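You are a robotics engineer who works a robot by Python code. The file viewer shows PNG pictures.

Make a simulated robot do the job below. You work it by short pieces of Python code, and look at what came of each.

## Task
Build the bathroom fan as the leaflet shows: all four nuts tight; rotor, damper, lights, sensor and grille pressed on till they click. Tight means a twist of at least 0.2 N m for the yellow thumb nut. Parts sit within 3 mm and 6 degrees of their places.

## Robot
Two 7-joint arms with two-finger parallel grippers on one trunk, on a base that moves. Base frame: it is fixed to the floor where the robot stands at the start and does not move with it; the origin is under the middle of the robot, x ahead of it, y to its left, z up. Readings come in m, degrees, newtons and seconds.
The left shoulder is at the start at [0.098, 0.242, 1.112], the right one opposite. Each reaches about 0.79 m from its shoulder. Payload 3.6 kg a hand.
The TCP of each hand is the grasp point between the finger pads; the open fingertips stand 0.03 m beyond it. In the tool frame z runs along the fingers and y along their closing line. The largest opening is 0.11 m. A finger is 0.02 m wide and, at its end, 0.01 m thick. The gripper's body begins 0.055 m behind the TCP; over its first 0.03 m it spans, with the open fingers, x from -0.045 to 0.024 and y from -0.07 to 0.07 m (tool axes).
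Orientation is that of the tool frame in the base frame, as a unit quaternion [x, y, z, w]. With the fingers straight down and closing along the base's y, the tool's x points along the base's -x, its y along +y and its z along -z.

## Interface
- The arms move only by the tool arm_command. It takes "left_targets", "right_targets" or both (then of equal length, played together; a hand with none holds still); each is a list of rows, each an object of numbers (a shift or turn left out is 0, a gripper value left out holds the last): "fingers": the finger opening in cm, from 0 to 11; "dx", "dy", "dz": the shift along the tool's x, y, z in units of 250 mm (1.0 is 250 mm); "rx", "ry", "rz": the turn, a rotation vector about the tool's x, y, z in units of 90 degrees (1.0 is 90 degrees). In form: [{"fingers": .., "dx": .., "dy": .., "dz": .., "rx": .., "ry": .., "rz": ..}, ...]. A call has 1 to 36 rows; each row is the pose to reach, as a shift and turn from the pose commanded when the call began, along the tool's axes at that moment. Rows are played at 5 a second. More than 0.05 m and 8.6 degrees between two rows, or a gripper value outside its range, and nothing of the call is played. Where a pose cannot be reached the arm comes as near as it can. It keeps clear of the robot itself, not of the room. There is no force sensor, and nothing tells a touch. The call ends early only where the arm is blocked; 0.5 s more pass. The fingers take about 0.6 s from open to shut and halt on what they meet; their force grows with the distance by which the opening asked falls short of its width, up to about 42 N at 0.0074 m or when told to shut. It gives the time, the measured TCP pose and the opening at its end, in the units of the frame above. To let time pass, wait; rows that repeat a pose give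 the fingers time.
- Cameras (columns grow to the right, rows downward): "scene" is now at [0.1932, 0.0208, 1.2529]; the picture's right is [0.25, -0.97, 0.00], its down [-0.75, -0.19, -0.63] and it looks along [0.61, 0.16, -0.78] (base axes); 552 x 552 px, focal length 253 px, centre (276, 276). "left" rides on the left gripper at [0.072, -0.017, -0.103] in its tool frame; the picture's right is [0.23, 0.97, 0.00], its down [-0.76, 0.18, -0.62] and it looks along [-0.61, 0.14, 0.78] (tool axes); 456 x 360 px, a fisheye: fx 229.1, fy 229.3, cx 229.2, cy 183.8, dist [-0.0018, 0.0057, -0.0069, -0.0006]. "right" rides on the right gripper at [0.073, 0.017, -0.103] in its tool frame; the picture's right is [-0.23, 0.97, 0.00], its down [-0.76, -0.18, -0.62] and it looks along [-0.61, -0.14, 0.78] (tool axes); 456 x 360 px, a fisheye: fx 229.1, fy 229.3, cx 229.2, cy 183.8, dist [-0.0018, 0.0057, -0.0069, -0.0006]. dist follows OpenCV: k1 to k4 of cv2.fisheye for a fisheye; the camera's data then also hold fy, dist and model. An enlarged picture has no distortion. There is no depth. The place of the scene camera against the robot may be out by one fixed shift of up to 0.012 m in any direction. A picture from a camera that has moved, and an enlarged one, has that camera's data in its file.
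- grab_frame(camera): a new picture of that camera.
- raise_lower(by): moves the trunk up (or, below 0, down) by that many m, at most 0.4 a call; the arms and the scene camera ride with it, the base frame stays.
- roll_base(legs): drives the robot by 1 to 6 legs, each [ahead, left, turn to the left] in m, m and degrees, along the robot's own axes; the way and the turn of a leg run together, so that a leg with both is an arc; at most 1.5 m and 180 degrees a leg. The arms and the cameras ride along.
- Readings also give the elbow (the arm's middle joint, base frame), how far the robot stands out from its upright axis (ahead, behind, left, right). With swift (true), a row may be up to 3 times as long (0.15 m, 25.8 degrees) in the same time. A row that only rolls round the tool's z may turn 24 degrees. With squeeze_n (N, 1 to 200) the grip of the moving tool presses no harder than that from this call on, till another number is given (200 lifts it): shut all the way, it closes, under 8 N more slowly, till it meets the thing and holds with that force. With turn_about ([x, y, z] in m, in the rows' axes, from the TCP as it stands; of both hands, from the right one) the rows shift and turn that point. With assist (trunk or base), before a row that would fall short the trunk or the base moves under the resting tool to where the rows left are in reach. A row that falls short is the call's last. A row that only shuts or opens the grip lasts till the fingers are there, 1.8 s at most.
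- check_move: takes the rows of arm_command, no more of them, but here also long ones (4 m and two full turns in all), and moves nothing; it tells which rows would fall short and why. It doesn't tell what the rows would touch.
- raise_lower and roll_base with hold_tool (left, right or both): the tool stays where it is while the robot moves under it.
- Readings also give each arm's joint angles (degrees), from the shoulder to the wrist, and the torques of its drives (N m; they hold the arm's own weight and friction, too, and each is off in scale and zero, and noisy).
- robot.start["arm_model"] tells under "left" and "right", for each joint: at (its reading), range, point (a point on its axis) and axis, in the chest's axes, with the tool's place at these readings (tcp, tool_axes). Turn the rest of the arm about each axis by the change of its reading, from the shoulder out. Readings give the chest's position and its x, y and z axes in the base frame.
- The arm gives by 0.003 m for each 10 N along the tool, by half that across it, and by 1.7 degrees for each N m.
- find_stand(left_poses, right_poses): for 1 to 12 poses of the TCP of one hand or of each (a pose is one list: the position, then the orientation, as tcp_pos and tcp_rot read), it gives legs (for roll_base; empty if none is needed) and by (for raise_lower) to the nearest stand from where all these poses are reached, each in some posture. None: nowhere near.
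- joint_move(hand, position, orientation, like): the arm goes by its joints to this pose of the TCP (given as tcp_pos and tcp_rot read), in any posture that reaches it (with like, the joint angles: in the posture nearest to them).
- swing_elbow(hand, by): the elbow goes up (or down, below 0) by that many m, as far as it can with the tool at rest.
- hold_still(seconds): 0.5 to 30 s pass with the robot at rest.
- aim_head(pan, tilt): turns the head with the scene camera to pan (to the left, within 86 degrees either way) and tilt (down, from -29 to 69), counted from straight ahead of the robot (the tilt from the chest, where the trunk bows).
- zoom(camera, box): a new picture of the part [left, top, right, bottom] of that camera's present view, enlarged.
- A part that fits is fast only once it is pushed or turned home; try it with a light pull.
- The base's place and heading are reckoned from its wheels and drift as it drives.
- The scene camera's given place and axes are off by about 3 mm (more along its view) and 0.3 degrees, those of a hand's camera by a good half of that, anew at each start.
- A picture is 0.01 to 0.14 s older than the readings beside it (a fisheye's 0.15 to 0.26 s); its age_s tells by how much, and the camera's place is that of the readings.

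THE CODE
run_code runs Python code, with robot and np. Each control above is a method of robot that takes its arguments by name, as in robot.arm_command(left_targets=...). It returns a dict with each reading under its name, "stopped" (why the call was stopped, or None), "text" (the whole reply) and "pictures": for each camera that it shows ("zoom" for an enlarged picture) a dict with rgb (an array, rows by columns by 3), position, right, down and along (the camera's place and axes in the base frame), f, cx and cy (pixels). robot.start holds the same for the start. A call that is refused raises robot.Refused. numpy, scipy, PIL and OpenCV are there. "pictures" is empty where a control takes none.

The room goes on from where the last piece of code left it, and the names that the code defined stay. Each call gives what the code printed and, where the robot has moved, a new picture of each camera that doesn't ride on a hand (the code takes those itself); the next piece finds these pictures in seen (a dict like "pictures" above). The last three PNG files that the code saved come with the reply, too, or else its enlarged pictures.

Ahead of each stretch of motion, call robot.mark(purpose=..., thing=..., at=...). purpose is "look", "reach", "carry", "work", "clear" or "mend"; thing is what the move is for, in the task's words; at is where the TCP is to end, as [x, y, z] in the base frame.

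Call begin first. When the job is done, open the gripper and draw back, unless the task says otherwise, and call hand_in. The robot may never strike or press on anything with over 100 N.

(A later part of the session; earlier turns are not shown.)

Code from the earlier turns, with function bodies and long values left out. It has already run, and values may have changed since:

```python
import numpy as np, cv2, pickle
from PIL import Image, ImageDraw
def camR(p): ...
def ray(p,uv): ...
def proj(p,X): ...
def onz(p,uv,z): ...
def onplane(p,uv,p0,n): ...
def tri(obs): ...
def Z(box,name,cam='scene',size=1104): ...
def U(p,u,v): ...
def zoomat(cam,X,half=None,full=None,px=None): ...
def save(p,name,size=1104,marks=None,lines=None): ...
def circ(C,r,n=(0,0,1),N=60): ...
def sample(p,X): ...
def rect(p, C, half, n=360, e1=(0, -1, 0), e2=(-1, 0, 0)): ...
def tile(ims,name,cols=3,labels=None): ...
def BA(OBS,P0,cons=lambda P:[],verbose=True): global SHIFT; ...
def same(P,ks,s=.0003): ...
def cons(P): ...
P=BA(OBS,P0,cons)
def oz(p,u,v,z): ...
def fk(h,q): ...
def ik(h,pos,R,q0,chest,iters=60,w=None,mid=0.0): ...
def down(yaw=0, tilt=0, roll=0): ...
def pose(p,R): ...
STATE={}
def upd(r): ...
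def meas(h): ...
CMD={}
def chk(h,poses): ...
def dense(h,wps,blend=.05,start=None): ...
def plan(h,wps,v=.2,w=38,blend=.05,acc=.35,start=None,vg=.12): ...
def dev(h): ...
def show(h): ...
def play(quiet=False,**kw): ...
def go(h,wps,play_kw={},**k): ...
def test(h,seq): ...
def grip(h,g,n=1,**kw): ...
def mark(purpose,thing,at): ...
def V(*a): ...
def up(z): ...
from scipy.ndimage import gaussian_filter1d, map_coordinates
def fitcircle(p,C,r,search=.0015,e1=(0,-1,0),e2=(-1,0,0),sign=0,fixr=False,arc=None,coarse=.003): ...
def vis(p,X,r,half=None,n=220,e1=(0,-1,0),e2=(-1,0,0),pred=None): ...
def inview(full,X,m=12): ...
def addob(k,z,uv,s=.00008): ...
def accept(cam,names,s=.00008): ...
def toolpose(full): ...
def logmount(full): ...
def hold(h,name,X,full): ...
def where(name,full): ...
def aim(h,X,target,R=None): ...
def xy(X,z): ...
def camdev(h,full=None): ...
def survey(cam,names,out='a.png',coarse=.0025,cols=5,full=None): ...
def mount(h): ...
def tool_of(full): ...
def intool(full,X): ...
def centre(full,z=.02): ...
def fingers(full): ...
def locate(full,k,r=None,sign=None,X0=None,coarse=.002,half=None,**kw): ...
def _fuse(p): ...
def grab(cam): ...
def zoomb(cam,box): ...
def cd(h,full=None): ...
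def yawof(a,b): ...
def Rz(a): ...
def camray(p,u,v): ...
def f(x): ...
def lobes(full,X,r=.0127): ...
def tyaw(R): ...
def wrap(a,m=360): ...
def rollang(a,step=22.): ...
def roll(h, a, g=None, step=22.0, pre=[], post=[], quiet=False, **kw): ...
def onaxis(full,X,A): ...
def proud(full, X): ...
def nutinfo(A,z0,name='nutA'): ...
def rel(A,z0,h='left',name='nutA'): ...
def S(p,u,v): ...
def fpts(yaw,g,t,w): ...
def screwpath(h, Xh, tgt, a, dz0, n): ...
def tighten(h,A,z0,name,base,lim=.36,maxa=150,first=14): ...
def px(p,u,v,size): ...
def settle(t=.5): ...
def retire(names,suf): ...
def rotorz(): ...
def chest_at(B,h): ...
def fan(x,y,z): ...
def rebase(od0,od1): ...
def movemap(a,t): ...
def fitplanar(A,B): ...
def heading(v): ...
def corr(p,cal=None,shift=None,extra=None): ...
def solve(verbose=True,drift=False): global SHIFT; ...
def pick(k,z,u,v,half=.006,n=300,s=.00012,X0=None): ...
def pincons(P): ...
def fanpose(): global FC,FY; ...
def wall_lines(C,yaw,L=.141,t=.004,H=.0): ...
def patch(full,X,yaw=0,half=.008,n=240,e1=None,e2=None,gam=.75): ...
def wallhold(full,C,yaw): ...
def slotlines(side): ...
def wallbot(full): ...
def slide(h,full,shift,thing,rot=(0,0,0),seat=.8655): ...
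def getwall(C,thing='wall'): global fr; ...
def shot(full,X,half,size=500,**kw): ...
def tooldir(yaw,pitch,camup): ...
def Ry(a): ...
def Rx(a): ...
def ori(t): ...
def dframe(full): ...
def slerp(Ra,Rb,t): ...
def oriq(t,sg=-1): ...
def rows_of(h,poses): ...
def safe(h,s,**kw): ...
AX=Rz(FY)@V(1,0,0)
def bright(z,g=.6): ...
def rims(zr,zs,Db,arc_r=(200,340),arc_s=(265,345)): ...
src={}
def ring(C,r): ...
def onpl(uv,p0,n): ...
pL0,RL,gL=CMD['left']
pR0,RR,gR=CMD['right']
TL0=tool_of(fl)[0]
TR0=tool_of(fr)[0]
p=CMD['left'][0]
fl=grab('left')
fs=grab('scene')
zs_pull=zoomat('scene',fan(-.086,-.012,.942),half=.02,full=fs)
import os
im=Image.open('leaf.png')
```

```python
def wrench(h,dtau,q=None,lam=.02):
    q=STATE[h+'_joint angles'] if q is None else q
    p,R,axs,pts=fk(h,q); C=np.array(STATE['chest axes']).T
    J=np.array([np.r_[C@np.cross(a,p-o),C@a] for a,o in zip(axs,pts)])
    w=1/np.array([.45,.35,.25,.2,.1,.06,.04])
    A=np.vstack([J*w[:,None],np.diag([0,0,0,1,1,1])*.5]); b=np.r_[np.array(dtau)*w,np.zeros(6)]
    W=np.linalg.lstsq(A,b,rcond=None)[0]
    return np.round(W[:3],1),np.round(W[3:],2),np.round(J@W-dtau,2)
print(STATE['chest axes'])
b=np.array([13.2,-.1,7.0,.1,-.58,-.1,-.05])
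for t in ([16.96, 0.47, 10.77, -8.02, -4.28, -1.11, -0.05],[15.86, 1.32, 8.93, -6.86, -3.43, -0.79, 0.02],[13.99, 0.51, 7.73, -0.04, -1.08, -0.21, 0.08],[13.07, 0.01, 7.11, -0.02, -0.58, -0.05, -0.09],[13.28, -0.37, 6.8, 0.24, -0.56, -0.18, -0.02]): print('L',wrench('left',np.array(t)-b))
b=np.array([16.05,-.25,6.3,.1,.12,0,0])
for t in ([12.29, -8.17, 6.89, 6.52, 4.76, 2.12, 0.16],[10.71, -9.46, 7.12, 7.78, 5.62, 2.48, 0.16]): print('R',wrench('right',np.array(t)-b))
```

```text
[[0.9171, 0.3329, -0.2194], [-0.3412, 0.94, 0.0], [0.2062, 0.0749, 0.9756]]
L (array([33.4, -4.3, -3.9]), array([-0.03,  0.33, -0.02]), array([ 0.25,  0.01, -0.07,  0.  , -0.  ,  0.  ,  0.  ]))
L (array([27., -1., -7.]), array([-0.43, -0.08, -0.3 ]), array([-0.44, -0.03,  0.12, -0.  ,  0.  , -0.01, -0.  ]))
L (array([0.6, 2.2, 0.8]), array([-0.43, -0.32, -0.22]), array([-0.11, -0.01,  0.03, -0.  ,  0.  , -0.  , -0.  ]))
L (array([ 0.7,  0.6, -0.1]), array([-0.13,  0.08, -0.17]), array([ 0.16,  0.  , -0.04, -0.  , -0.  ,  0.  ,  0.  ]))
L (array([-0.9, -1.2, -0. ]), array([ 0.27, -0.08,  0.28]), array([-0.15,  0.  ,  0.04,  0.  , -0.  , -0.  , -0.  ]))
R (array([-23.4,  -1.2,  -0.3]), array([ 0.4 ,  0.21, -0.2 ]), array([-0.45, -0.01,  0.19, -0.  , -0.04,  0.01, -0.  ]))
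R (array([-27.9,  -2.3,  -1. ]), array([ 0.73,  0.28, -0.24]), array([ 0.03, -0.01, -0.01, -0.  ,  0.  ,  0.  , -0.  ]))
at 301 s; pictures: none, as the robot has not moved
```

```python
pc=pL0-AX*.045+up(-.0005); pe=pL0-AX*.0225+up(-.0005)
mark('mend','damper',pe)
s=plan('left',[(pc,RL,gL)],v=.08)
s+=plan('left',[(pe,RL,gL)],v=.05,start=(pc,RL,gL))
play(left=s); settle()
fl=grab('left'); d5=cd('left',fl); print(dframe(fl), where('db',fl)-P['duct'])
TQ0={h:np.array(STATE[h+'_joint torques']) for h in ('left','right')}
```

```text
left t 303.1 tcp [0.42   0.244  0.9186] dev mm [-4.2  0.  -0.4] deg [-0.16 -0.11 -0.34] gap 0.0767 
    q [86.5, 24.9, -87.4, 135.1, 73.6, -117.1, 123.5] tq [12.1, 0.68, 6.79, 0.55, -0.65, -0.06, -0.05]
  fused tcp [0.4204 0.2439 0.9193] dev [-3.76 -0.04  0.32] [-0.34 -0.07 -0.35]
(array([0.4221, 0.2437, 0.9071]), array([1.    , 0.0001, 0.0039]), array([ 0.0001, -1.    ,  0.0038])) [-0.0017 -0.0021  0.0008]
at 304 s; pictures: scene
```

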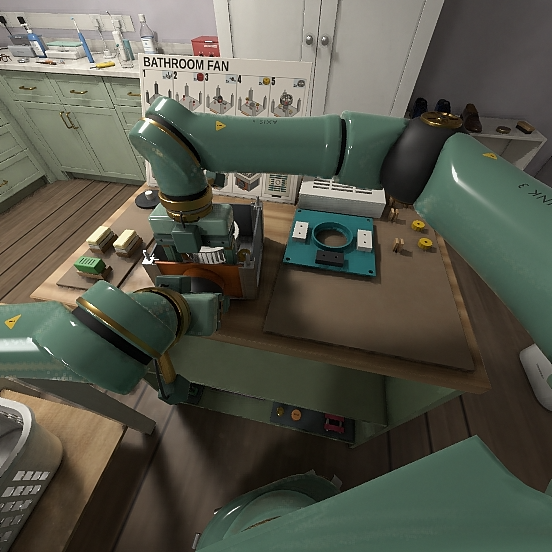

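```python
cy=V(0,.0010,-.0002)
pL1=pL0+up(-.0005)+cy*.5
mark('work','damper',pL1)
play(left=[(pe+cy+AX*.0085*t,RL,gL) for t in (.05,.25,.5,.8,1)],quiet=True)
d=dev('left')[0]; W=wrench('left',np.array(STATE['left_joint torques'])-TQ0['left'])[0]; print('entry dev',d,W)
assert d[0]>-5.5 and W[0]<6
p=CMD['left'][0]
DL=AX*.0165+up(-.0028); DR=-AX*.0128
t1=(.15,.4,.65,.85,1); ts=(.1,.25,.4,.55,.7,.85,1)
play(left=[(p+(pL1-p)*t,RL,gL) for t in t1]+[(pL1+DL*t,RL,gL) for t in ts],right=[(pR0+AX*.002*(1-t),RR,gR) for t in t1]+[(pR0+DR*t,RR,gR) for t in ts])
fs=grab('scene'); zs_press=zoomat('scene',fan(-.086,-.012,.942),half=.02,full=fs)
print('left moved',(meas('left')[0]-TL0)*1000,'right moved',(meas('right')[0]-TR0)*1000)
for h in TQ0: print(h,wrench(h,np.array(STATE[h+'_joint torques'])-TQ0[h]))
ims,lab=survey('scene',['FL','FR'],out=None,full=fs)
save(zs_press,'a.png',600); save(zoomat('scene',P['duct']+up(.03),half=.08,full=fs),'b.png',800)
```

```text
entry dev [-3.3074  2.3776  0.3849] [ 1.9 -2.9  0.8]
left t 307.8 tcp [0.4456 0.2439 0.9184] dev mm [-17.6  -0.4   2.3] deg [-0.36  1.34 -0.78] gap 0.0767 
    q [86.5, 24.0, -85.4, 129.2, 73.5, -112.1, 116.5] tq [19.23, 0.91, 12.29, -10.31, -6.03, -1.56, -0.09]
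right t 307.8 tcp [0.4876 0.2449 0.9318] dev mm [ 7.6 -0.5  0.8] deg [-0.1  -2.71 -0.14] gap 0.0804 
    q [103.1, 11.6, -88.8, 86.8, -122.2, 110.8, 59.6] tq [9.76, -13.36, 7.54, 9.48, 7.15, 3.33, 0.22]
left moved [ 1.899  -0.6502 -1.3456] right moved [-3.4264  1.3575  2.7124]
left (array([45.2, -6.3, -2.8]), array([0.13, 0.4 , 0.05]), array([-0.16, -0.  ,  0.04,  0.  , -0.  , -0.  , -0.  ]))
right (array([-34.8,   1. ,   0.1]), array([-0.26,  0.45, -0.26]), array([ 0.23,  0.01, -0.09,  0.  ,  0.02, -0.01,  0.  ]))
s FL r2.00 q0.04 [ 0.15 -0.22]
s FR r1.46 q0.04 [ 0.15 -0.18]
at 308 s; pictures: scene, a.png, b.png
```

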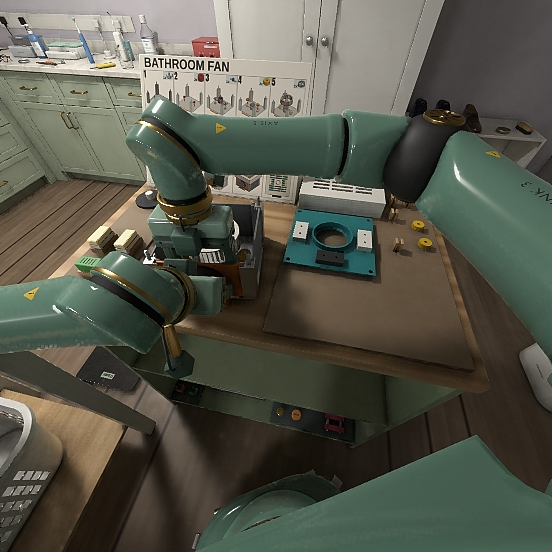

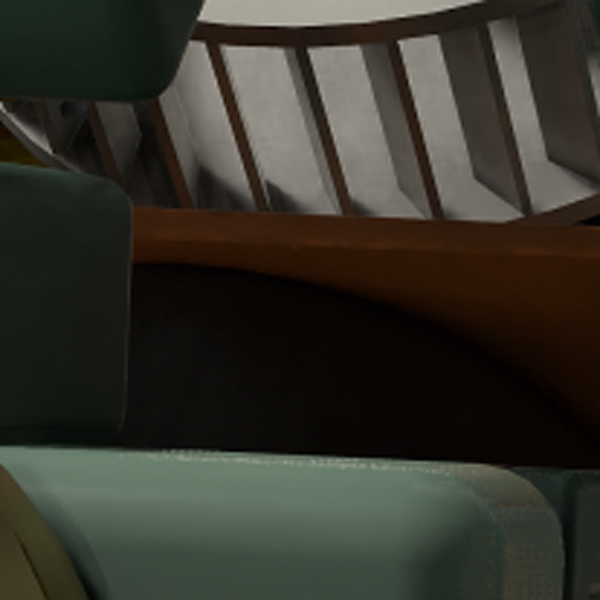

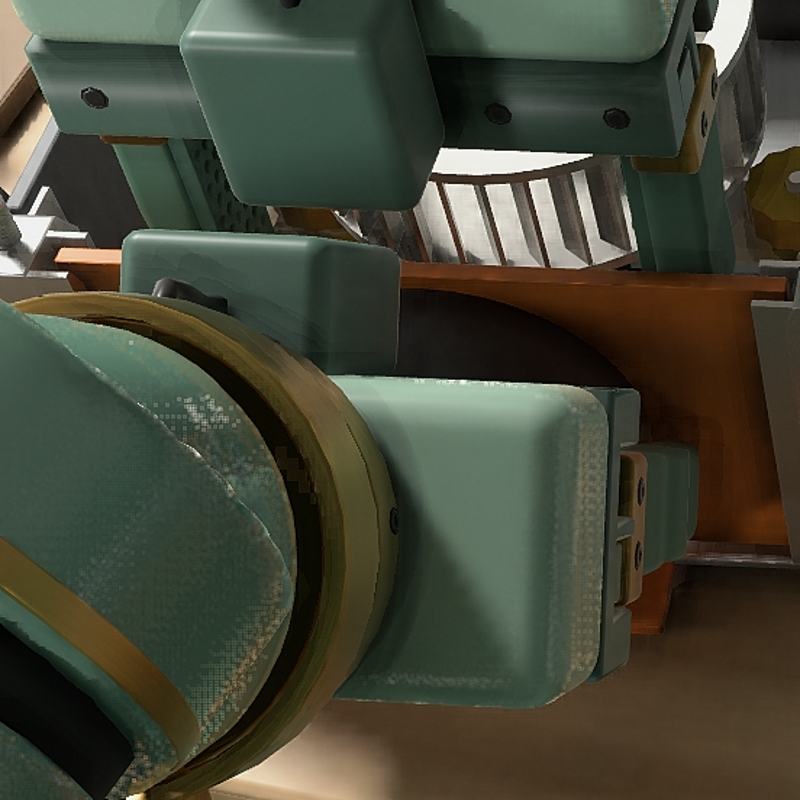

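```python
pn=pL1+AX*.002; pl=pn-AX*.0028
mark('work','damper',pl)
ts=(.75,.45,.2,0)
play(left=[(pn+(pL1+DL-pn)*t,RL,gL) for t in ts]+[(pn+(pl-pn)*t,RL,gL) for t in (.5,1)],right=[(pR0+DR*t,RR,gR) for t in ts]+[(pR0+AX*.002*t,RR,gR) for t in (.5,1)]); settle()
fl=grab('left'); d4=cd('left',fl); print('left moved',(tool_of(fl)[0]-TL0)*1000)
for h in TQ0: print(h,wrench(h,np.array(STATE[h+'_joint torques'])-TQ0[h]))
fs=grab('scene'); ims,lab=survey('scene',['FL','FR'],out=None,full=fs)
zs_pull=zoomat('scene',fan(-.086,-.012,.942),half=.02,full=fs)
save(zs_pull,'b.png',600)
```

```text
left t 310.1 tcp [0.4417 0.2451 0.9184] dev mm [-4.2  0.8 -0.5] deg [-0.37 -0.11 -0.42] gap 0.0767 
    q [86.0, 24.3, -85.9, 130.7, 71.7, -113.3, 118.3] tq [12.59, -0.55, 6.8, 0.34, -0.68, -0.21, -0.03]
right t 310.1 tcp [0.4916 0.245  0.9295] dev mm [-3.2 -0.3 -1.5] deg [-0.43 -0.07 -0.  ] gap 0.0804 
    q [102.7, 11.1, -88.8, 84.2, -120.2, 111.3, 57.4] tq [15.86, -0.73, 6.4, -0.03, 0.05, -0.06, -0.01]
  fused tcp [0.4431 0.2453 0.92  ] dev [-2.82  0.95  1.04] [-0.27 -0.06 -0.39]
left moved [-0.614   0.7525  0.2076]
left (array([2. , 0.5, 1.5]), array([-0.12,  0.35, -0.12]), array([-0.02, -0.  ,  0.  ,  0.  , -0.  , -0.  ,  0.  ]))
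right (array([-1.3, -1.6, -0.3]), array([ 0.39, -0.21, -0.01]), array([-0.28, -0.01,  0.11, -0.  , -0.03,  0.01, -0.  ]))
s FL r2.00 q0.04 [ 0.06 -0.23]
s FR r1.54 q0.07 [-0.07 -0.12]
at 311 s; pictures: scene, b.png
```

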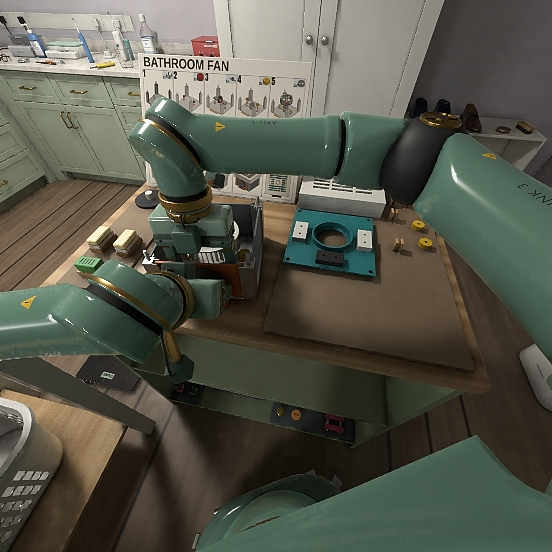

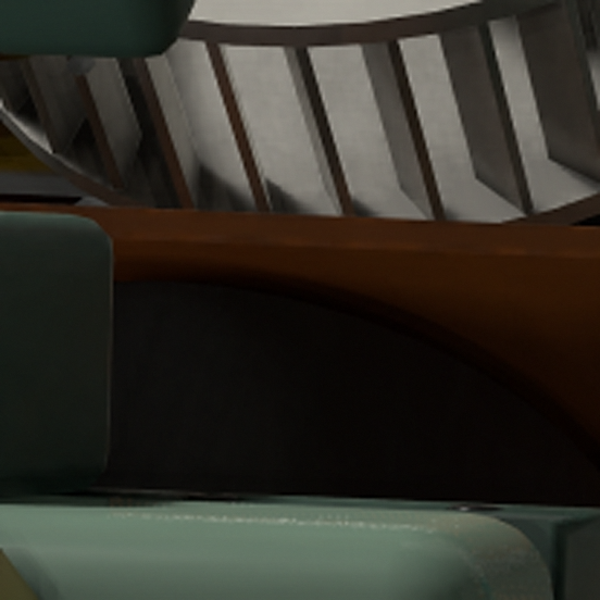

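```python
def rimrow(z):
    g=z['rgb'].astype(float); r=(g[...,0]-g[...,2]); n=g.shape[0]; out=[]
    for u in (.28,.33,.4,.5):
        col=gaussian_filter1d(r[:,int(u*n)-3:int(u*n)+4].mean(1),1.5,order=1)
        a,b=int(.42*n),int(.62*n); out.append(round((a+col[a:b].argmin())*600/n,1))
    col=gaussian_filter1d(g[:,int(.36*n):int(.40*n)].mean(1)[:,0]-g[:,int(.36*n):int(.40*n)].mean(1)[:,2],1.5,order=1); a,b=int(.3*n),int(.38*n)
    return out,round((a+col[a:b].argmax())*600/n,1)
print('press',rimrow(zs_press),'pull',rimrow(zs_pull))
p=CMD['left'][0]; mark('work','damper',p-AX*.0015)
play(left=[(p-AX*.0015,RL,gL)]); settle()
fl=grab('left'); d4=cd('left',fl); print('left moved',(tool_of(fl)[0]-TL0)*1000)
print(wrench('left',np.array(STATE['left_joint torques'])-TQ0['left']))
fs=grab('scene'); zs_pull2=zoomat('scene',fan(-.086,-.012,.942),half=.02,full=fs); print(rimrow(zs_pull2))
save(zs_pull2,'b.png',600)
```

```text
press ([np.float64(262.0), np.float64(263.0), np.float64(268.5), np.float64(279.3)], np.float64(210.9)) pull ([np.float64(280.4), np.float64(259.8), np.float64(265.2), np.float64(277.2)], np.float64(210.9))
left t 310.9 tcp [0.4416 0.2447 0.9191] dev mm [-2.8  0.3  0.2] deg [-0.27 -0.11 -0.38] gap 0.0767 
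    q [86.1, 24.4, -85.9, 130.9, 72.0, -113.5, 118.5] tq [13.49, 0.29, 6.96, 0.06, -0.61, -0.16, -0.04]
  fused tcp [0.4425 0.2446 0.9188] dev [-1.93  0.27 -0.11] [-0.27 -0.07 -0.41]
left moved [-1.22    0.0792 -0.9359]
(array([ 1.4, -2.4,  0.8]), array([0.28, 0.18, 0.23]), array([-0.2 ,  0.  ,  0.06,  0.  , -0.  , -0.  , -0.  ]))
([np.float64(288.0), np.float64(265.2), np.float64(269.6), np.float64(284.8)], np.float64(212.0))
at 311 s; pictures: scene, b.png
```

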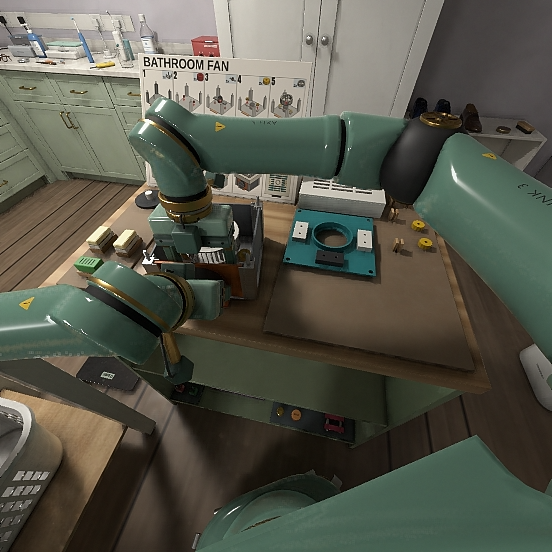

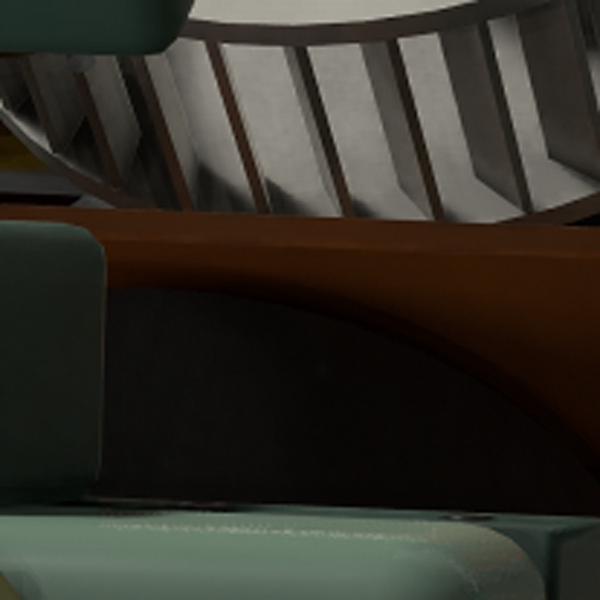

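```python
names=['sA','sB','sC','sD','sE','sF','sL','z2','z3','zf','zl','zb','zD','z1','pic','lt','full','fl2','fl3','zs2']
ims=[np.array(Image.fromarray(globals()[k]['rgb']).resize((300,300))) for k in names]
tile(ims,'a.png',5,names)
X=fan(-.086,-.012,.942); c=corr(zs_press); s=600/zs_press['rgb'].shape[0]
for d in (AX,up(1),V(0,1,0)): print((proj(c,X+d*.001)-proj(c,X))*s)
print({k:np.round(v,3) for k,v in P.items() if 'dam' in k.lower() or 'duct' in k.lower()})
```

```text
[ 2.4148 -7.9219]
[-2.1961 -7.1418]
[-10.5833  -0.3915]
{'duct1': array([0.452, 0.285, 0.864]), 'duct2': array([0.452, 0.205, 0.864]), 'damper': array([0.674, 0.456, 0.897]), 'duct': array([0.454, 0.246, 0.906])}
at 311 s; pictures: a.png
```

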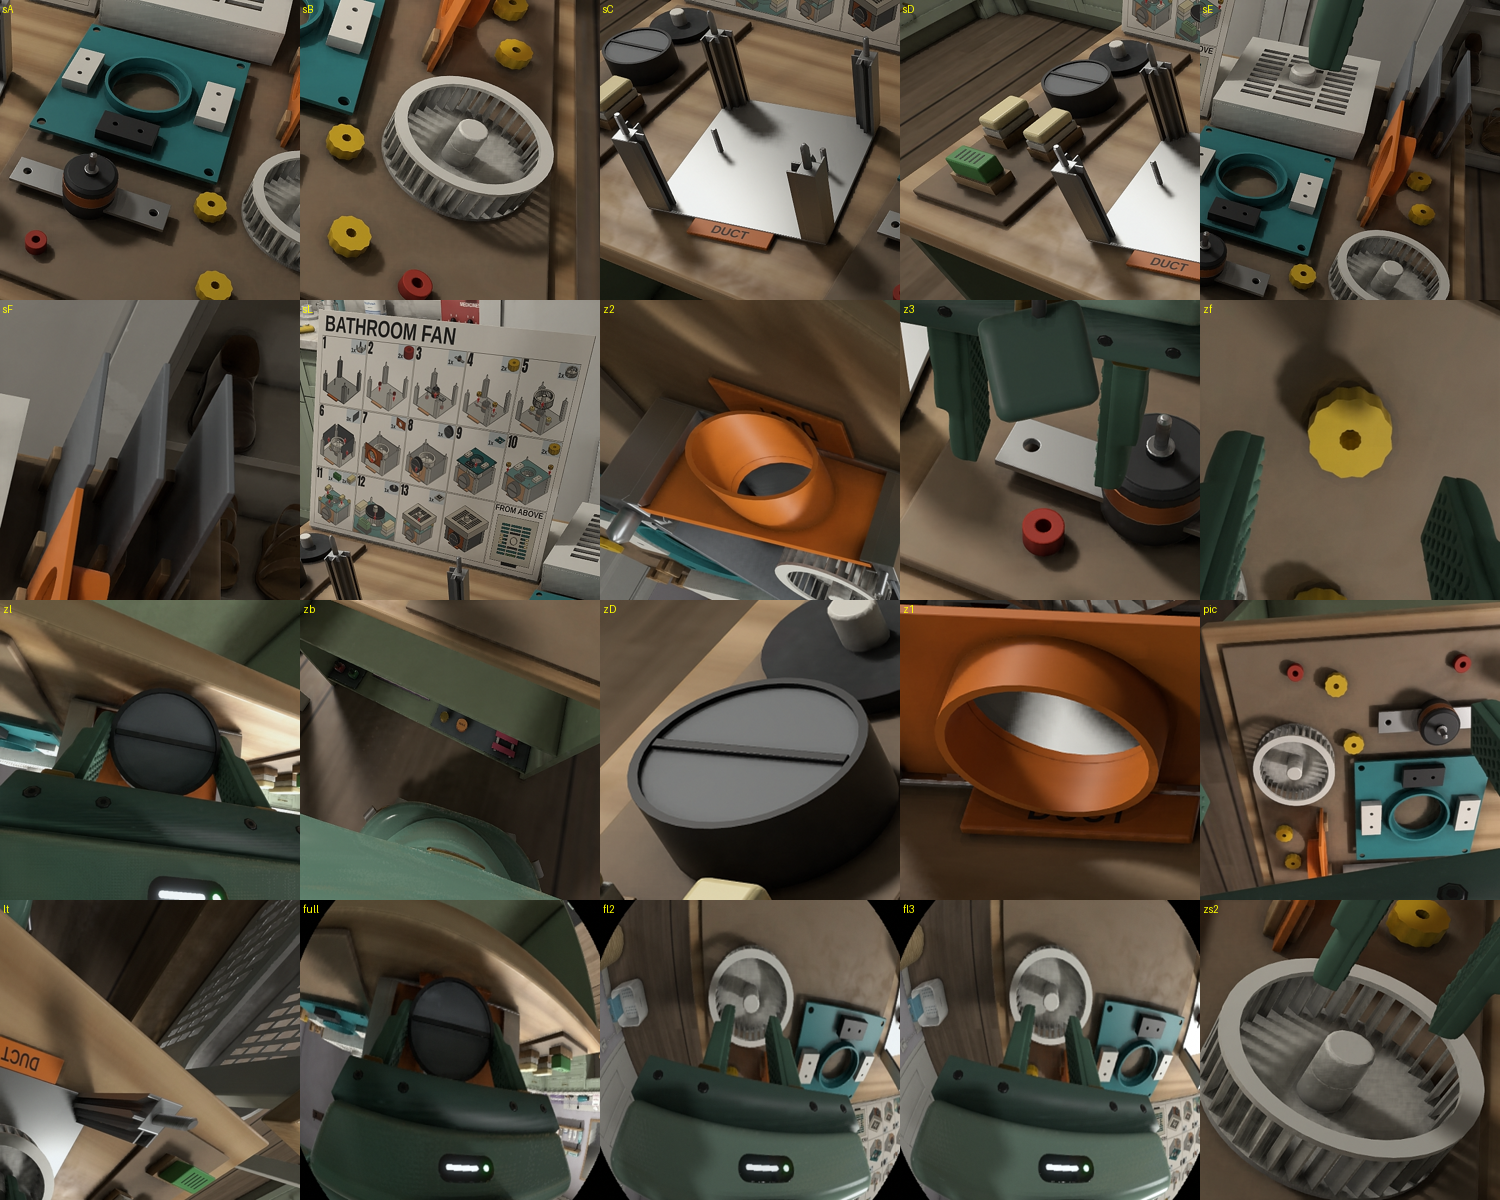

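```python
f_,ax_,yy_=dframe(fl); e1=yy_; e2=np.cross(ax_,yy_)
z=zoomat('left',f_,half=.055,full=fl)
for r_ in (.0391,.0356):
    X,rr,q=fitcircle(z,f_,r_,.0012,e1=e1,e2=e2,coarse=.003); print(r_,np.round((X-f_)*1000,2),rr*1000,q)
cam=corr(fl)['position']; print('cam->face',f_-cam, 'e2',e2)
def ring2(C,r): return [C+r*(np.cos(t)*e1+np.sin(t)*e2) for t in np.radians(np.linspace(0,360,90))]
save(z,'a.png',900,lines=[ring2(f_,.0391),ring2(f_,.0356),[f_-e1*.035,f_+e1*.035]]+fingers(fl))
print(np.array(fingers(fl))[:,:4,0])
save(zoomat('scene',fan(-.095,-.045,.90),half=.03,full=fs),'b.png',800,lines=fingers(fl))
```

```text
0.0391 [ 0.    0.25 -0.23] 39.68569682989967 0.11164512569909042
0.0356 [-0.    0.14  0.45] 35.83978932970397 0.06804519128579435
cam->face [ 0.1238  0.0173 -0.0407] e2 [ 0.0039 -0.0026 -1.    ]
[[0.4551 0.4699 0.4699 0.4551]
 [0.4553 0.4701 0.4701 0.4553]]
at 311 s; pictures: a.png, b.png
```

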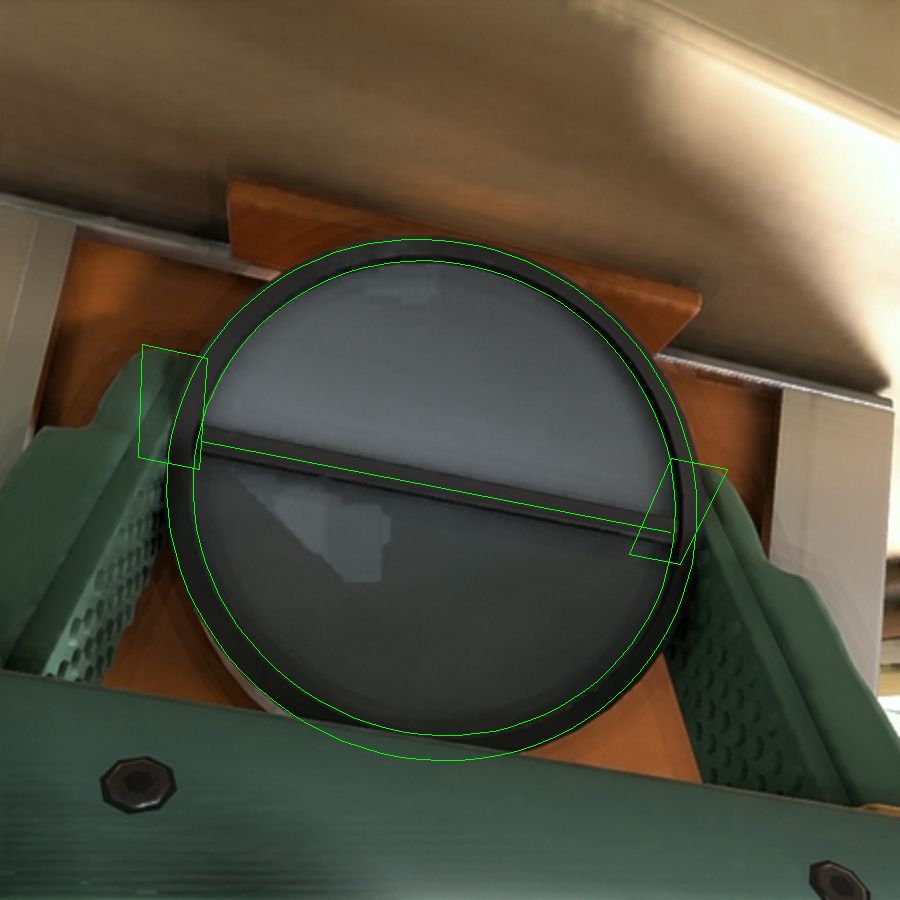

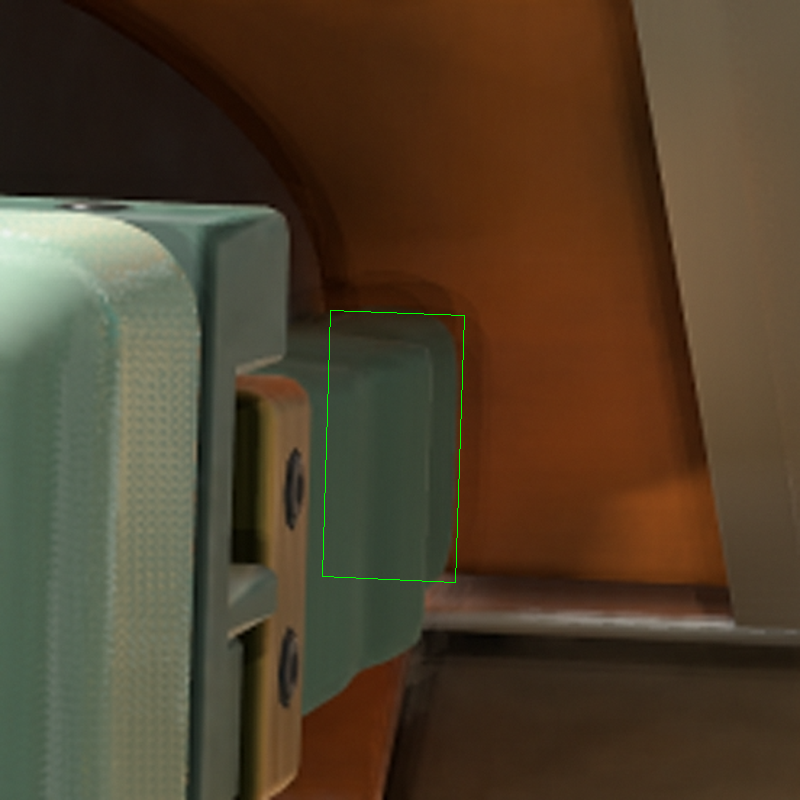

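```python
pc=pL0-AX*.040+up(-.0005); pe=pL0-AX*.0215+up(-.0006)+V(0,.0005,0)
mark('mend','damper',pe)
s=plan('left',[(pc,RL,gL)],v=.08)
s+=plan('left',[(pe,RL,gL)],v=.05,start=(pc,RL,gL))
play(left=s); settle()
fl=grab('left'); d5=cd('left',fl); print(dframe(fl), where('db',fl)-P['duct'])
fs=grab('scene'); zs=zoomat('scene',P['duct']+up(.03),half=.05,full=fs); Db=where('db',fl)-AX*.0026
save(zs,'a.png',800,lines=[ring(Db,.0391)])
```

```text
left t 313.3 tcp [0.4214 0.2465 0.9203] dev mm [-3.8  2.   1.4] deg [-0.42 -0.11 -0.32] gap 0.0767 
    q [86.2, 25.2, -86.8, 135.1, 73.5, -117.0, 122.9] tq [11.94, 0.54, 6.65, 0.22, -0.62, -0.16, -0.02]
  fused tcp [0.4221 0.2464 0.9201] dev [-3.14  1.97  1.2 ] [-0.34 -0.06 -0.29]
(array([0.4237, 0.2462, 0.9079]), array([1.    , 0.0012, 0.0038]), array([ 0.0012, -1.    ,  0.0038])) [0.     0.0004 0.0016]
at 314 s; pictures: scene, a.png
```

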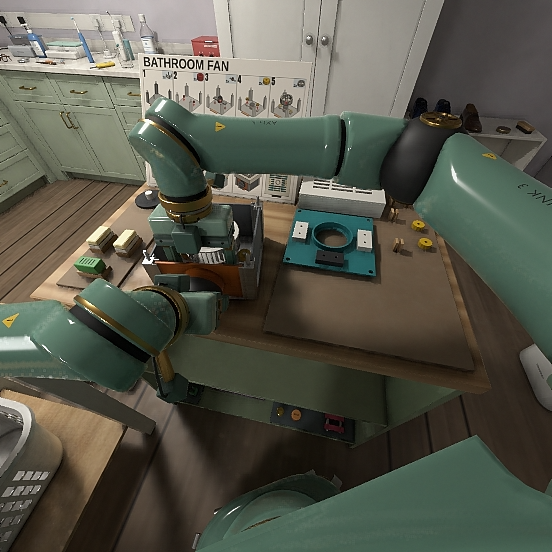

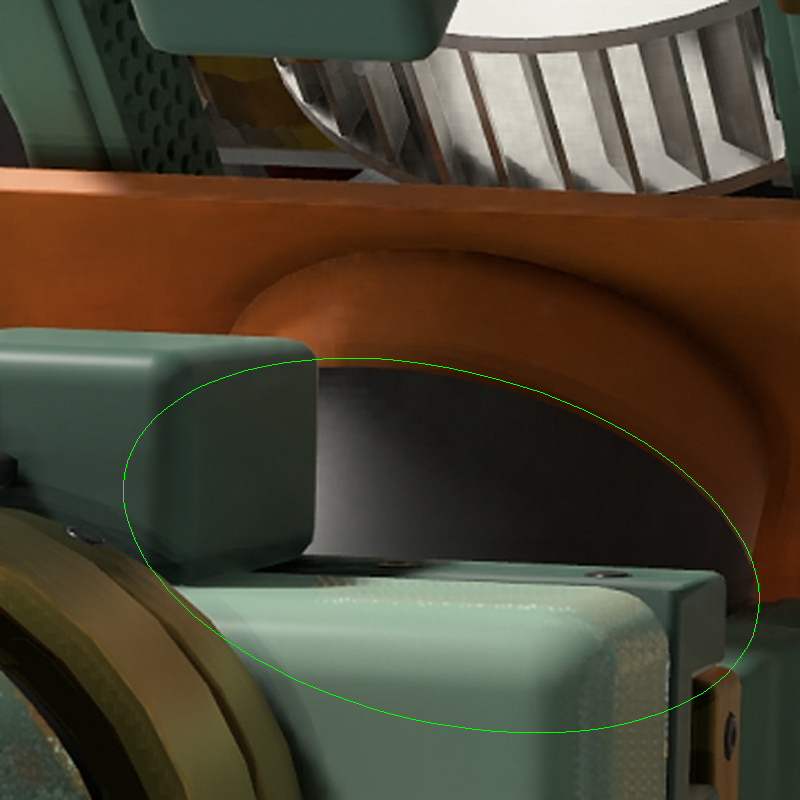

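```python
cy=V(0,-.0006,-.0003)
pS=pL0+up(-.0007)+AX*.0005
mark('carry','damper',pS)
play(left=[(pe+cy+AX*.0095*t,RL,gL) for t in (.05,.25,.5,.8,1)],quiet=True)
d=dev('left')[0]; W=wrench('left',np.array(STATE['left_joint torques'])-TQ0['left'])[0]; print('entry dev',d,W)
assert d[0]>-5.5 and W[0]<6
p=CMD['left'][0]
play(left=[(p+(pS-p)*t,RL,gL) for t in (.25,.6,.85,1)]+[(pS,RL,.087)])
print(wrench('left',np.array(STATE['left_joint torques'])-TQ0['left']))
pB=pS-AX*.034+up(.003)
mark('reach','damper',pB)
s=plan('left',[(pB,RL,.087)],v=.08)+[(pB,RL,.066)]
play(left=s); settle()
fl=grab('left'); cd('left',fl); fs=grab('scene')
z=zoomat('scene',fan(-.086,-.012,.942),half=.02,full=fs); print(rimrow(z)); save(z,'a.png',600)
save(zoomat('scene',P['duct'],half=.07,full=fs),'b.png',800,lines=fingers(fl)); save(fl,'c.png',800)
print(np.array(fingers(fl))[:,:4])
```

```text
entry dev [-4.0074  1.2887 -0.3151] [ 2.8 -2.5  0.7]
left t 316.4 tcp [0.444  0.2444 0.9185] dev mm [-3.2  0.6 -0.3] deg [-0.31 -0.   -0.27] gap 0.0867 
    q [85.9, 24.3, -85.6, 130.4, 71.9, -113.3, 117.8] tq [12.8, 0.53, 6.7, 0.26, -0.55, -0.03, -0.05]
(array([0.6, 0.7, 0.2]), array([-0.18,  0.06, -0.18]), array([-0.04, -0.01,  0.01, -0.  ,  0.  , -0.  ,  0.  ]))
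left t 318.2 tcp [0.4103 0.2459 0.9217] dev mm [-2.9  1.9 -0.1] deg [-0.31 -0.   -0.27] gap 0.0656 
    q [86.5, 25.3, -87.2, 137.4, 75.2, -119.4, 125.8] tq [12.65, -0.44, 6.41, -0.07, -0.49, -0.15, -0.03]
  fused tcp [0.4107 0.2461 0.9217] dev [-2.46  2.04 -0.09] [-0.36  0.01 -0.35]
([np.float64(331.5), np.float64(333.7), np.float64(339.1), np.float64(352.2)], np.float64(218.5))
[[[0.4233 0.2788 0.893 ]
  [0.4382 0.2788 0.9064]
  [0.4381 0.2888 0.9064]
  [0.4233 0.2888 0.893 ]]

 [[0.4235 0.2132 0.8926]
  [0.4384 0.2132 0.906 ]
  [0.4384 0.2032 0.9059]
  [0.4236 0.2032 0.8925]]]
at 319 s; pictures: scene, a.png, b.png, c.png
```

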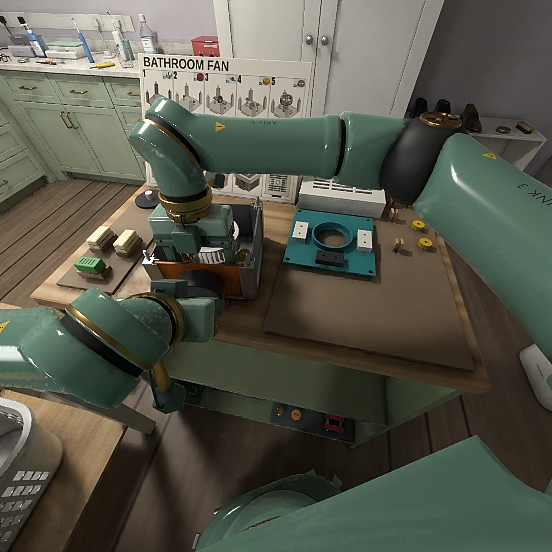

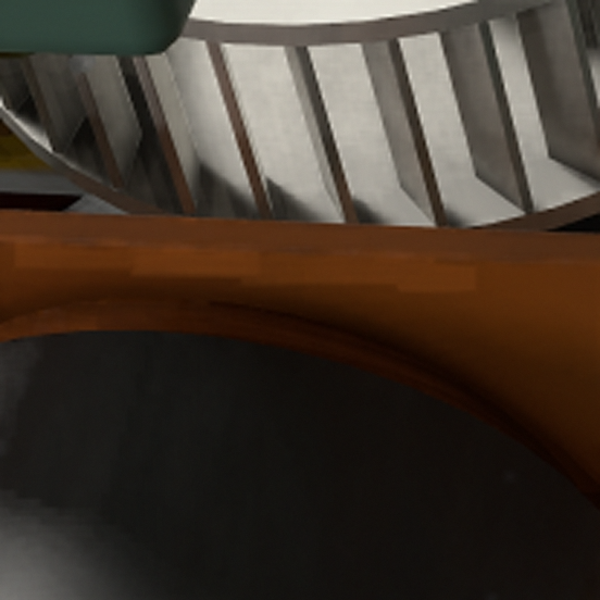

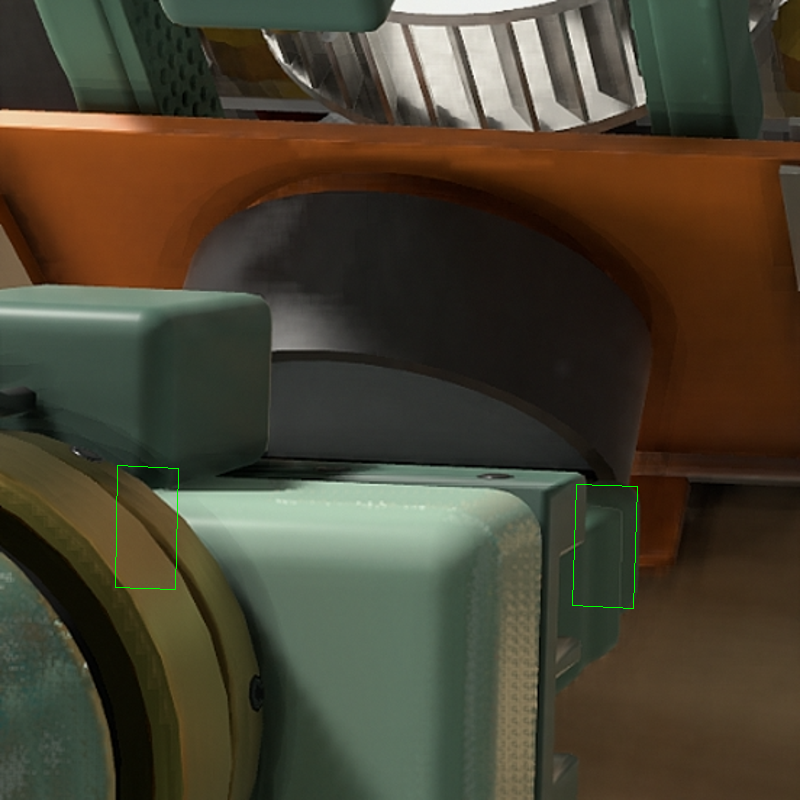

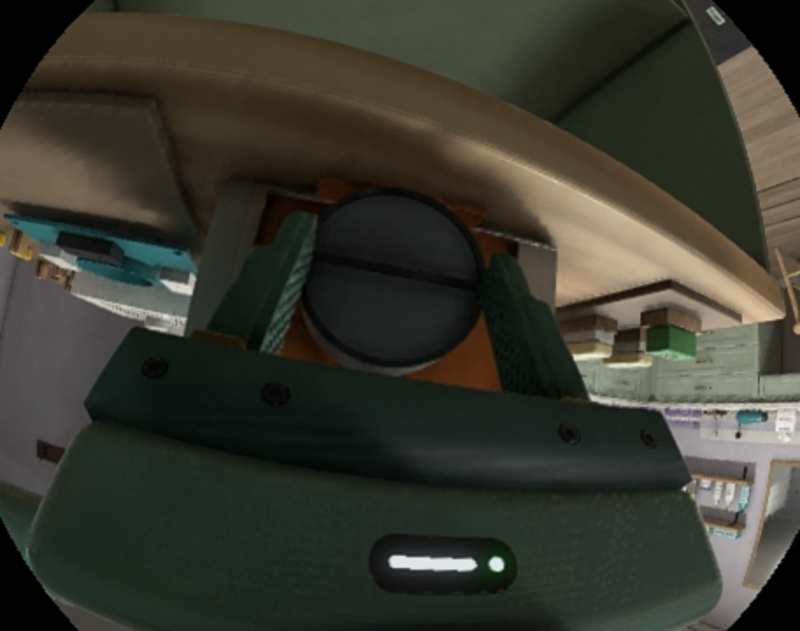

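```python
pB=CMD['left'][0]; pK=pB+AX*.0062+V(0,-.0005,0); DL=AX*.020+up(-.003); DR=-AX*.0155
mark('work','damper',pK)
t1=(.3,.7,1); ts=(.12,.25,.4,.55,.7)
play(left=[(pB+(pK-pB)*t,RL,.066) for t in t1]+[(pK+DL*t,RL,.066) for t in ts],right=[(pR0+AX*.002*(1-t),RR,gR) for t in t1]+[(pR0+DR*t,RR,gR) for t in ts])
Ws={h:wrench(h,np.array(STATE[h+'_joint torques'])-TQ0[h]) for h in TQ0}; print(Ws)
fs=grab('scene'); z=zoomat('scene',fan(-.086,-.012,.942),half=.02,full=fs); print(rimrow(z))
ims,lab=survey('scene',['FL','FR'],out=None,full=fs)
if Ws['left'][0][0]<46:
    ts=(.85,1); play(left=[(pK+DL*t,RL,.066) for t in ts],right=[(pR0+DR*t,RR,gR) for t in ts])
    Ws={h:wrench(h,np.array(STATE[h+'_joint torques'])-TQ0[h]) for h in TQ0}; print(Ws)
    fs=grab('scene'); z=zoomat('scene',fan(-.086,-.012,.942),half=.02,full=fs); print(rimrow(z))
    ims,lab=survey('scene',['FL','FR'],out=None,full=fs)
save(z,'a.png',600); save(zoomat('scene',P['duct'],half=.07,full=fs),'b.png',800)
```

```text
left t 320.8 tcp [0.4169 0.2432 0.9194] dev mm [-16.5  -0.2  -0.3] deg [-0.42  1.86 -1.28] gap 0.0655 
    q [87.2, 24.9, -86.8, 134.9, 76.1, -116.2, 122.3] tq [19.39, 2.28, 13.04, -9.41, -6.28, -2.61, 0.07]
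right t 320.8 tcp [0.4893 0.2439 0.9301] dev mm [ 7.3 -1.5 -0.9] deg [-0.2  -2.25  0.1 ] gap 0.0805 
    q [102.3, 11.4, -87.9, 86.5, -123.3, 112.0, 58.9] tq [9.97, -11.98, 7.43, 8.17, 6.34, 2.84, 0.22]
{'left': (array([38.2, -2.1,  0.8]), array([ 0.  , -0.18,  0.15]), array([ 0.42,  0.01, -0.11, -0.  , -0.  ,  0.01,  0.  ])), 'right': (array([-30.5,   1.4,  -0.6]), array([-0.05,  0.5 , -0.27]), array([ 0.45,  0.01, -0.18,  0.  ,  0.04, -0.01,  0.  ]))}
([np.float64(262.0), np.float64(264.1), np.float64(268.5), np.float64(280.4)], np.float64(209.8))
s FL r2.00 q0.04 [ 0.26 -0.  ]
s FR r1.61 q0.06 [ 0.07 -0.14]
STOPPED time: 321.7
left_tcp_pos: [0.4166, 0.2427, 0.9192]
left_tcp_rot: [0.01, 0.941, 0.0, 0.337]
left_finger_gap: 0.066
left_joint angles: [87.3, 24.8, -86.6, 134.6, 77.1, -116.1, 121.9]
left_joint torques: [12.77, -0.16, 6.86, -1.02, -1.22, -0.32, -0.03]
left_elbow: [0.2631, 0.5308, 1.0356]
right_tcp_pos: [0.4892, 0.2441, 0.93]
right_tcp_rot: [1.0, -0.003, -0.024, 0.001]
right_finger_gap: 0.08
right_joint angles: [102.6, 11.3, -88.3, 87.1, -123.8, 111.6, 59.7]
right_joint torques: [15.03, -1.0, 6.38, 0.22, 0.48, 0.19, -0.02]
right_elbow: [0.4967, -0.0456, 1.1125]
left joints allow a turn about the tool's z of: [350.0, -100.0]
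right joints allow a turn about the tool's z of: [130.0, -230.0]
trunk travel left (down, up): [-0.229, 0.534]
robot x, y, heading: [0.0195, 0.0742, 20.1]
stands out: [0.595, 0.317, 0.409, 0.332]
chest position: [0.0933, 0.0996, 1.1161]
chest axes: [[0.9173, 0.3328, -0.2186], [-0.3411, 0.94, -0.0004], [0.2054, 0.0749, 0.9758]]
head pan, tilt: [-16.9, 50.1]
stopped in row 2 (left hand): the arm was blocked; the commanded pose is now the measured one
Traceback (most recent call last):
  File "code138", line 9, in <module>
    ts=(.85,1); play(left=[(pK+DL*t,RL,.066) for t in ts],right=[(pR0+DR*t,RR,gR) for t in ts])
                ~~~~^^^^^^^^^^^^^^^^^^^^^^^^^^^^^^^^^^^^^^^^^^^^^^^^^^^^^^^^^^^^^^^^^^^^^^^^^^^
RuntimeError: stopped
at 322 s; pictures: scene, 1112_zoom.png, 1113_zoom.png, 1114_zoom.png
```

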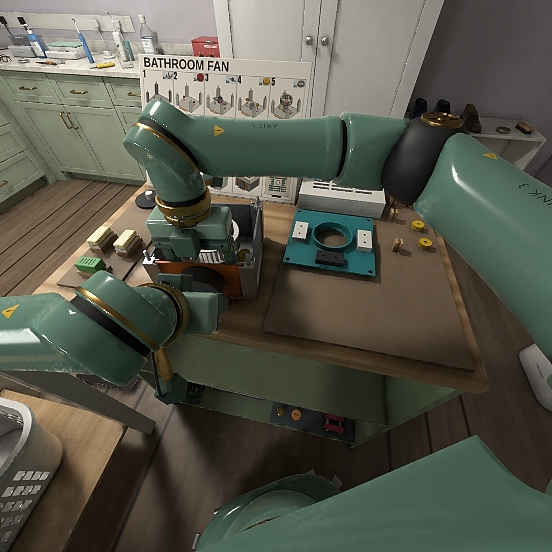

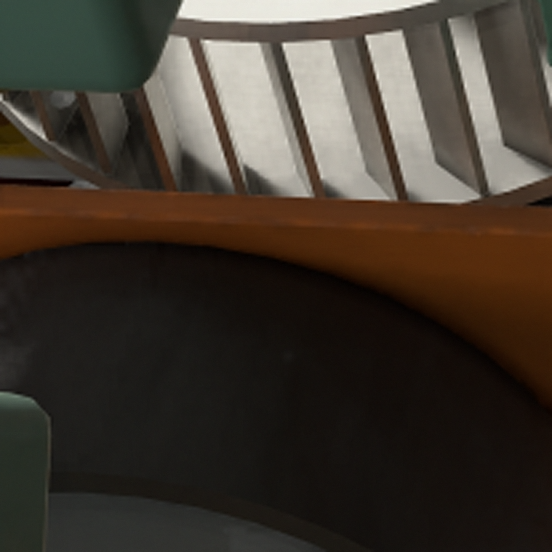

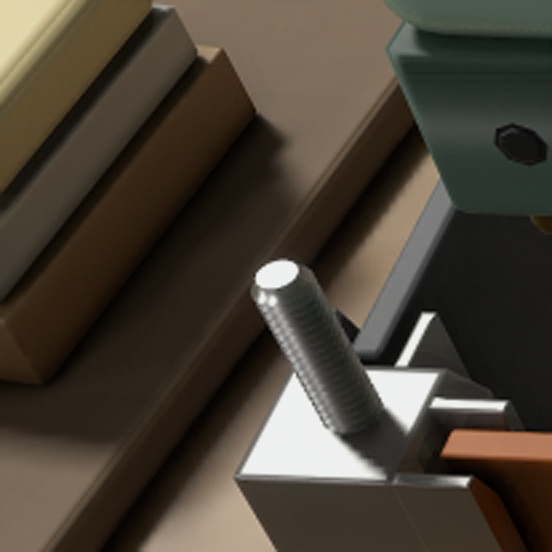

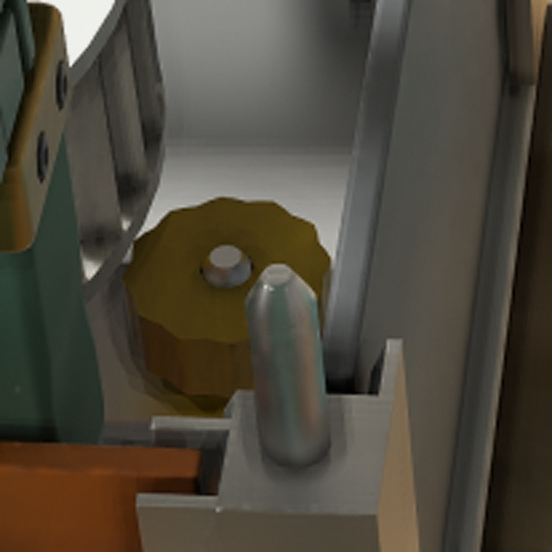

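```python
for h,g in (('left',.066),('right',.08)):
    p_,R_=meas(h); CMD[h]=(p_,R_,g)
pK2,RL2,_=CMD['left']; pR2,RR2,_=CMD['right']
mark('reach','damper',pK2-AX*.004)
play(left=[(pK2-AX*.002,RL2,.066),(pK2-AX*.004,RL2,.066),(pK2-AX*.004,RL2,.088)],right=[(pR2+AX*.002,RR2,.08),(pR2+AX*.004,RR2,.08)]); settle()
fs=grab('scene'); z=zoomat('scene',fan(-.086,-.012,.942),half=.02,full=fs); print(rimrow(z)); save(z,'a.png',600)
fl=grab('left'); cd('left',fl); ims,lab=survey('scene',['FL','FR'],out=None,full=fs)
```

```text
left t 323.5 tcp [0.4148 0.2429 0.9202] dev mm [2.2 0.2 1. ] deg [-0.   -0.36 -0.  ] gap 0.0877 
    q [87.3, 24.8, -86.9, 135.3, 76.9, -116.7, 122.8] tq [12.4, -0.11, 6.53, 0.05, -0.5, -0.05, -0.02]
right t 323.5 tcp [0.4949 0.245  0.9302] dev mm [1.7 0.9 0.2] deg [-0.11  0.34  0.  ] gap 0.08 
    q [102.8, 11.3, -88.4, 85.8, -123.3, 111.7, 58.5] tq [16.59, -0.95, 6.09, -0.21, 0.18, -0.03, -0.11]
([np.float64(270.7), np.float64(273.9), np.float64(279.3), np.float64(291.3)], np.float64(218.5))
  fused tcp [0.415  0.2425 0.9201] dev [ 2.41 -0.25  0.9 ] [-0.07 -0.35  0.08]
s FL r2.00 q0.04 [ 0.17 -0.07]
s FR r1.55 q0.03 [-0.12 -0.01]
at 324 s; pictures: scene, a.png
```

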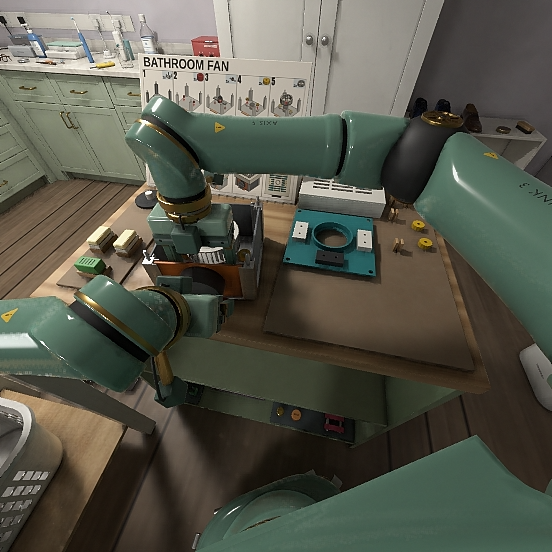

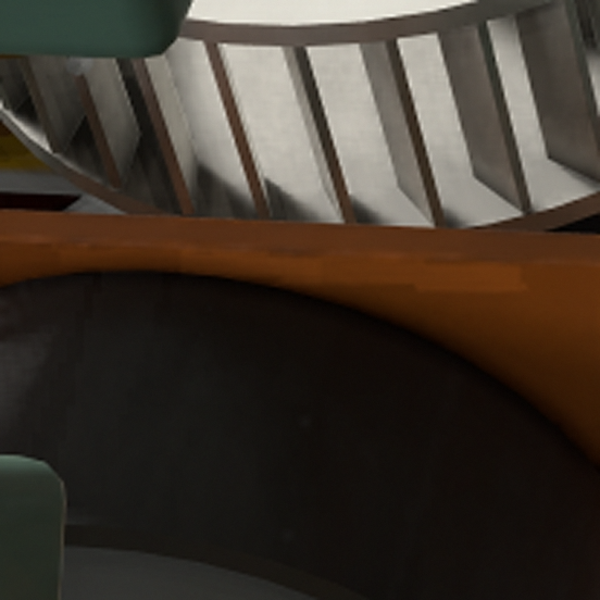

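```python
p,_,_=CMD['left']; pG=p+AX*.021+V(0,.0028,-.001)
mark('reach','damper',pG)
pR3=CMD['right'][0]; pRup=pR3+up(.085)+AX*.004
sl=plan('left',[(p+V(0,.0028,0)+AX*.002,RL2,.088),(pG,RL2,.088)],v=.06,blend=.003)
sr=plan('right',[(pRup,RR2,.08)],v=.12)
play(left=sl,right=sr)
grip('left',0.,squeeze_n=20)
T0=np.array(STATE['left_joint torques']); m0=meas('left')[0]
mark('work','damper',pG-AX*.0035)
play(left=[(pG-AX*.0035*t,RL2,0.) for t in (.5,1)]); 
print(wrench('left',np.array(STATE['left_joint torques'])-T0),(meas('left')[0]-m0)*1000)
fs=grab('scene'); z=zoomat('scene',fan(-.086,-.012,.942),half=.02,full=fs); print(rimrow(z)); save(z,'a.png',600)
ims,lab=survey('scene',['FL','FR'],out=None,full=fs)
```

```text
left t 325.5 tcp [0.4363 0.2454 0.9192] dev mm [ 2.7 -0.   1. ] deg [-0.   -0.36 -0.  ] gap 0.0877 
    q [86.7, 24.8, -85.4, 131.1, 75.0, -112.9, 117.2] tq [12.77, 0.35, 6.8, 0.07, -0.48, -0.08, -0.04]
right t 325.5 tcp [0.5001 0.2433 1.0157] dev mm [ 2.9 -0.8  0.7] deg [-0.11  0.34  0.  ] gap 0.08 
    q [112.8, 10.7, -86.6, 82.1, -118.0, 119.0, 52.5] tq [15.63, 0.42, 5.86, -1.65, 0.1, 0.01, -0.1]
left t 326.7 tcp [0.4367 0.2459 0.9184] dev mm [3.1 0.5 0.2] deg [-0.   -0.36 -0.  ] gap 0.0772 
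    q [86.8, 24.9, -85.3, 131.2, 75.2, -112.8, 117.0] tq [12.87, 0.5, 6.21, -0.92, -0.44, -0.12, -0.04]
left t 327.4 tcp [0.4319 0.2461 0.9191] dev mm [1.8 0.7 0.9] deg [-0.   -0.36 -0.  ] gap 0.0772 
    q [86.7, 25.1, -85.6, 132.0, 75.2, -113.3, 117.9] tq [12.6, 0.03, 6.77, -0.06, -0.41, -0.13, 0.0]
(array([-2.7, -0.6,  2.2]), array([ 0.11, -0.09,  0.14]), array([ 0.64,  0.03, -0.18, -0.  , -0.  ,  0.01,  0.  ])) [-4.8  0.2  0.7]
([np.float64(267.4), np.float64(267.4), np.float64(251.1), np.float64(252.2)], np.float64(218.5))
s FL r2.00 q0.04 [ 0.21 -0.1 ]
s FR r1.43 q0.04 [ 0.09 -0.02]
at 327 s; pictures: scene, a.png
```

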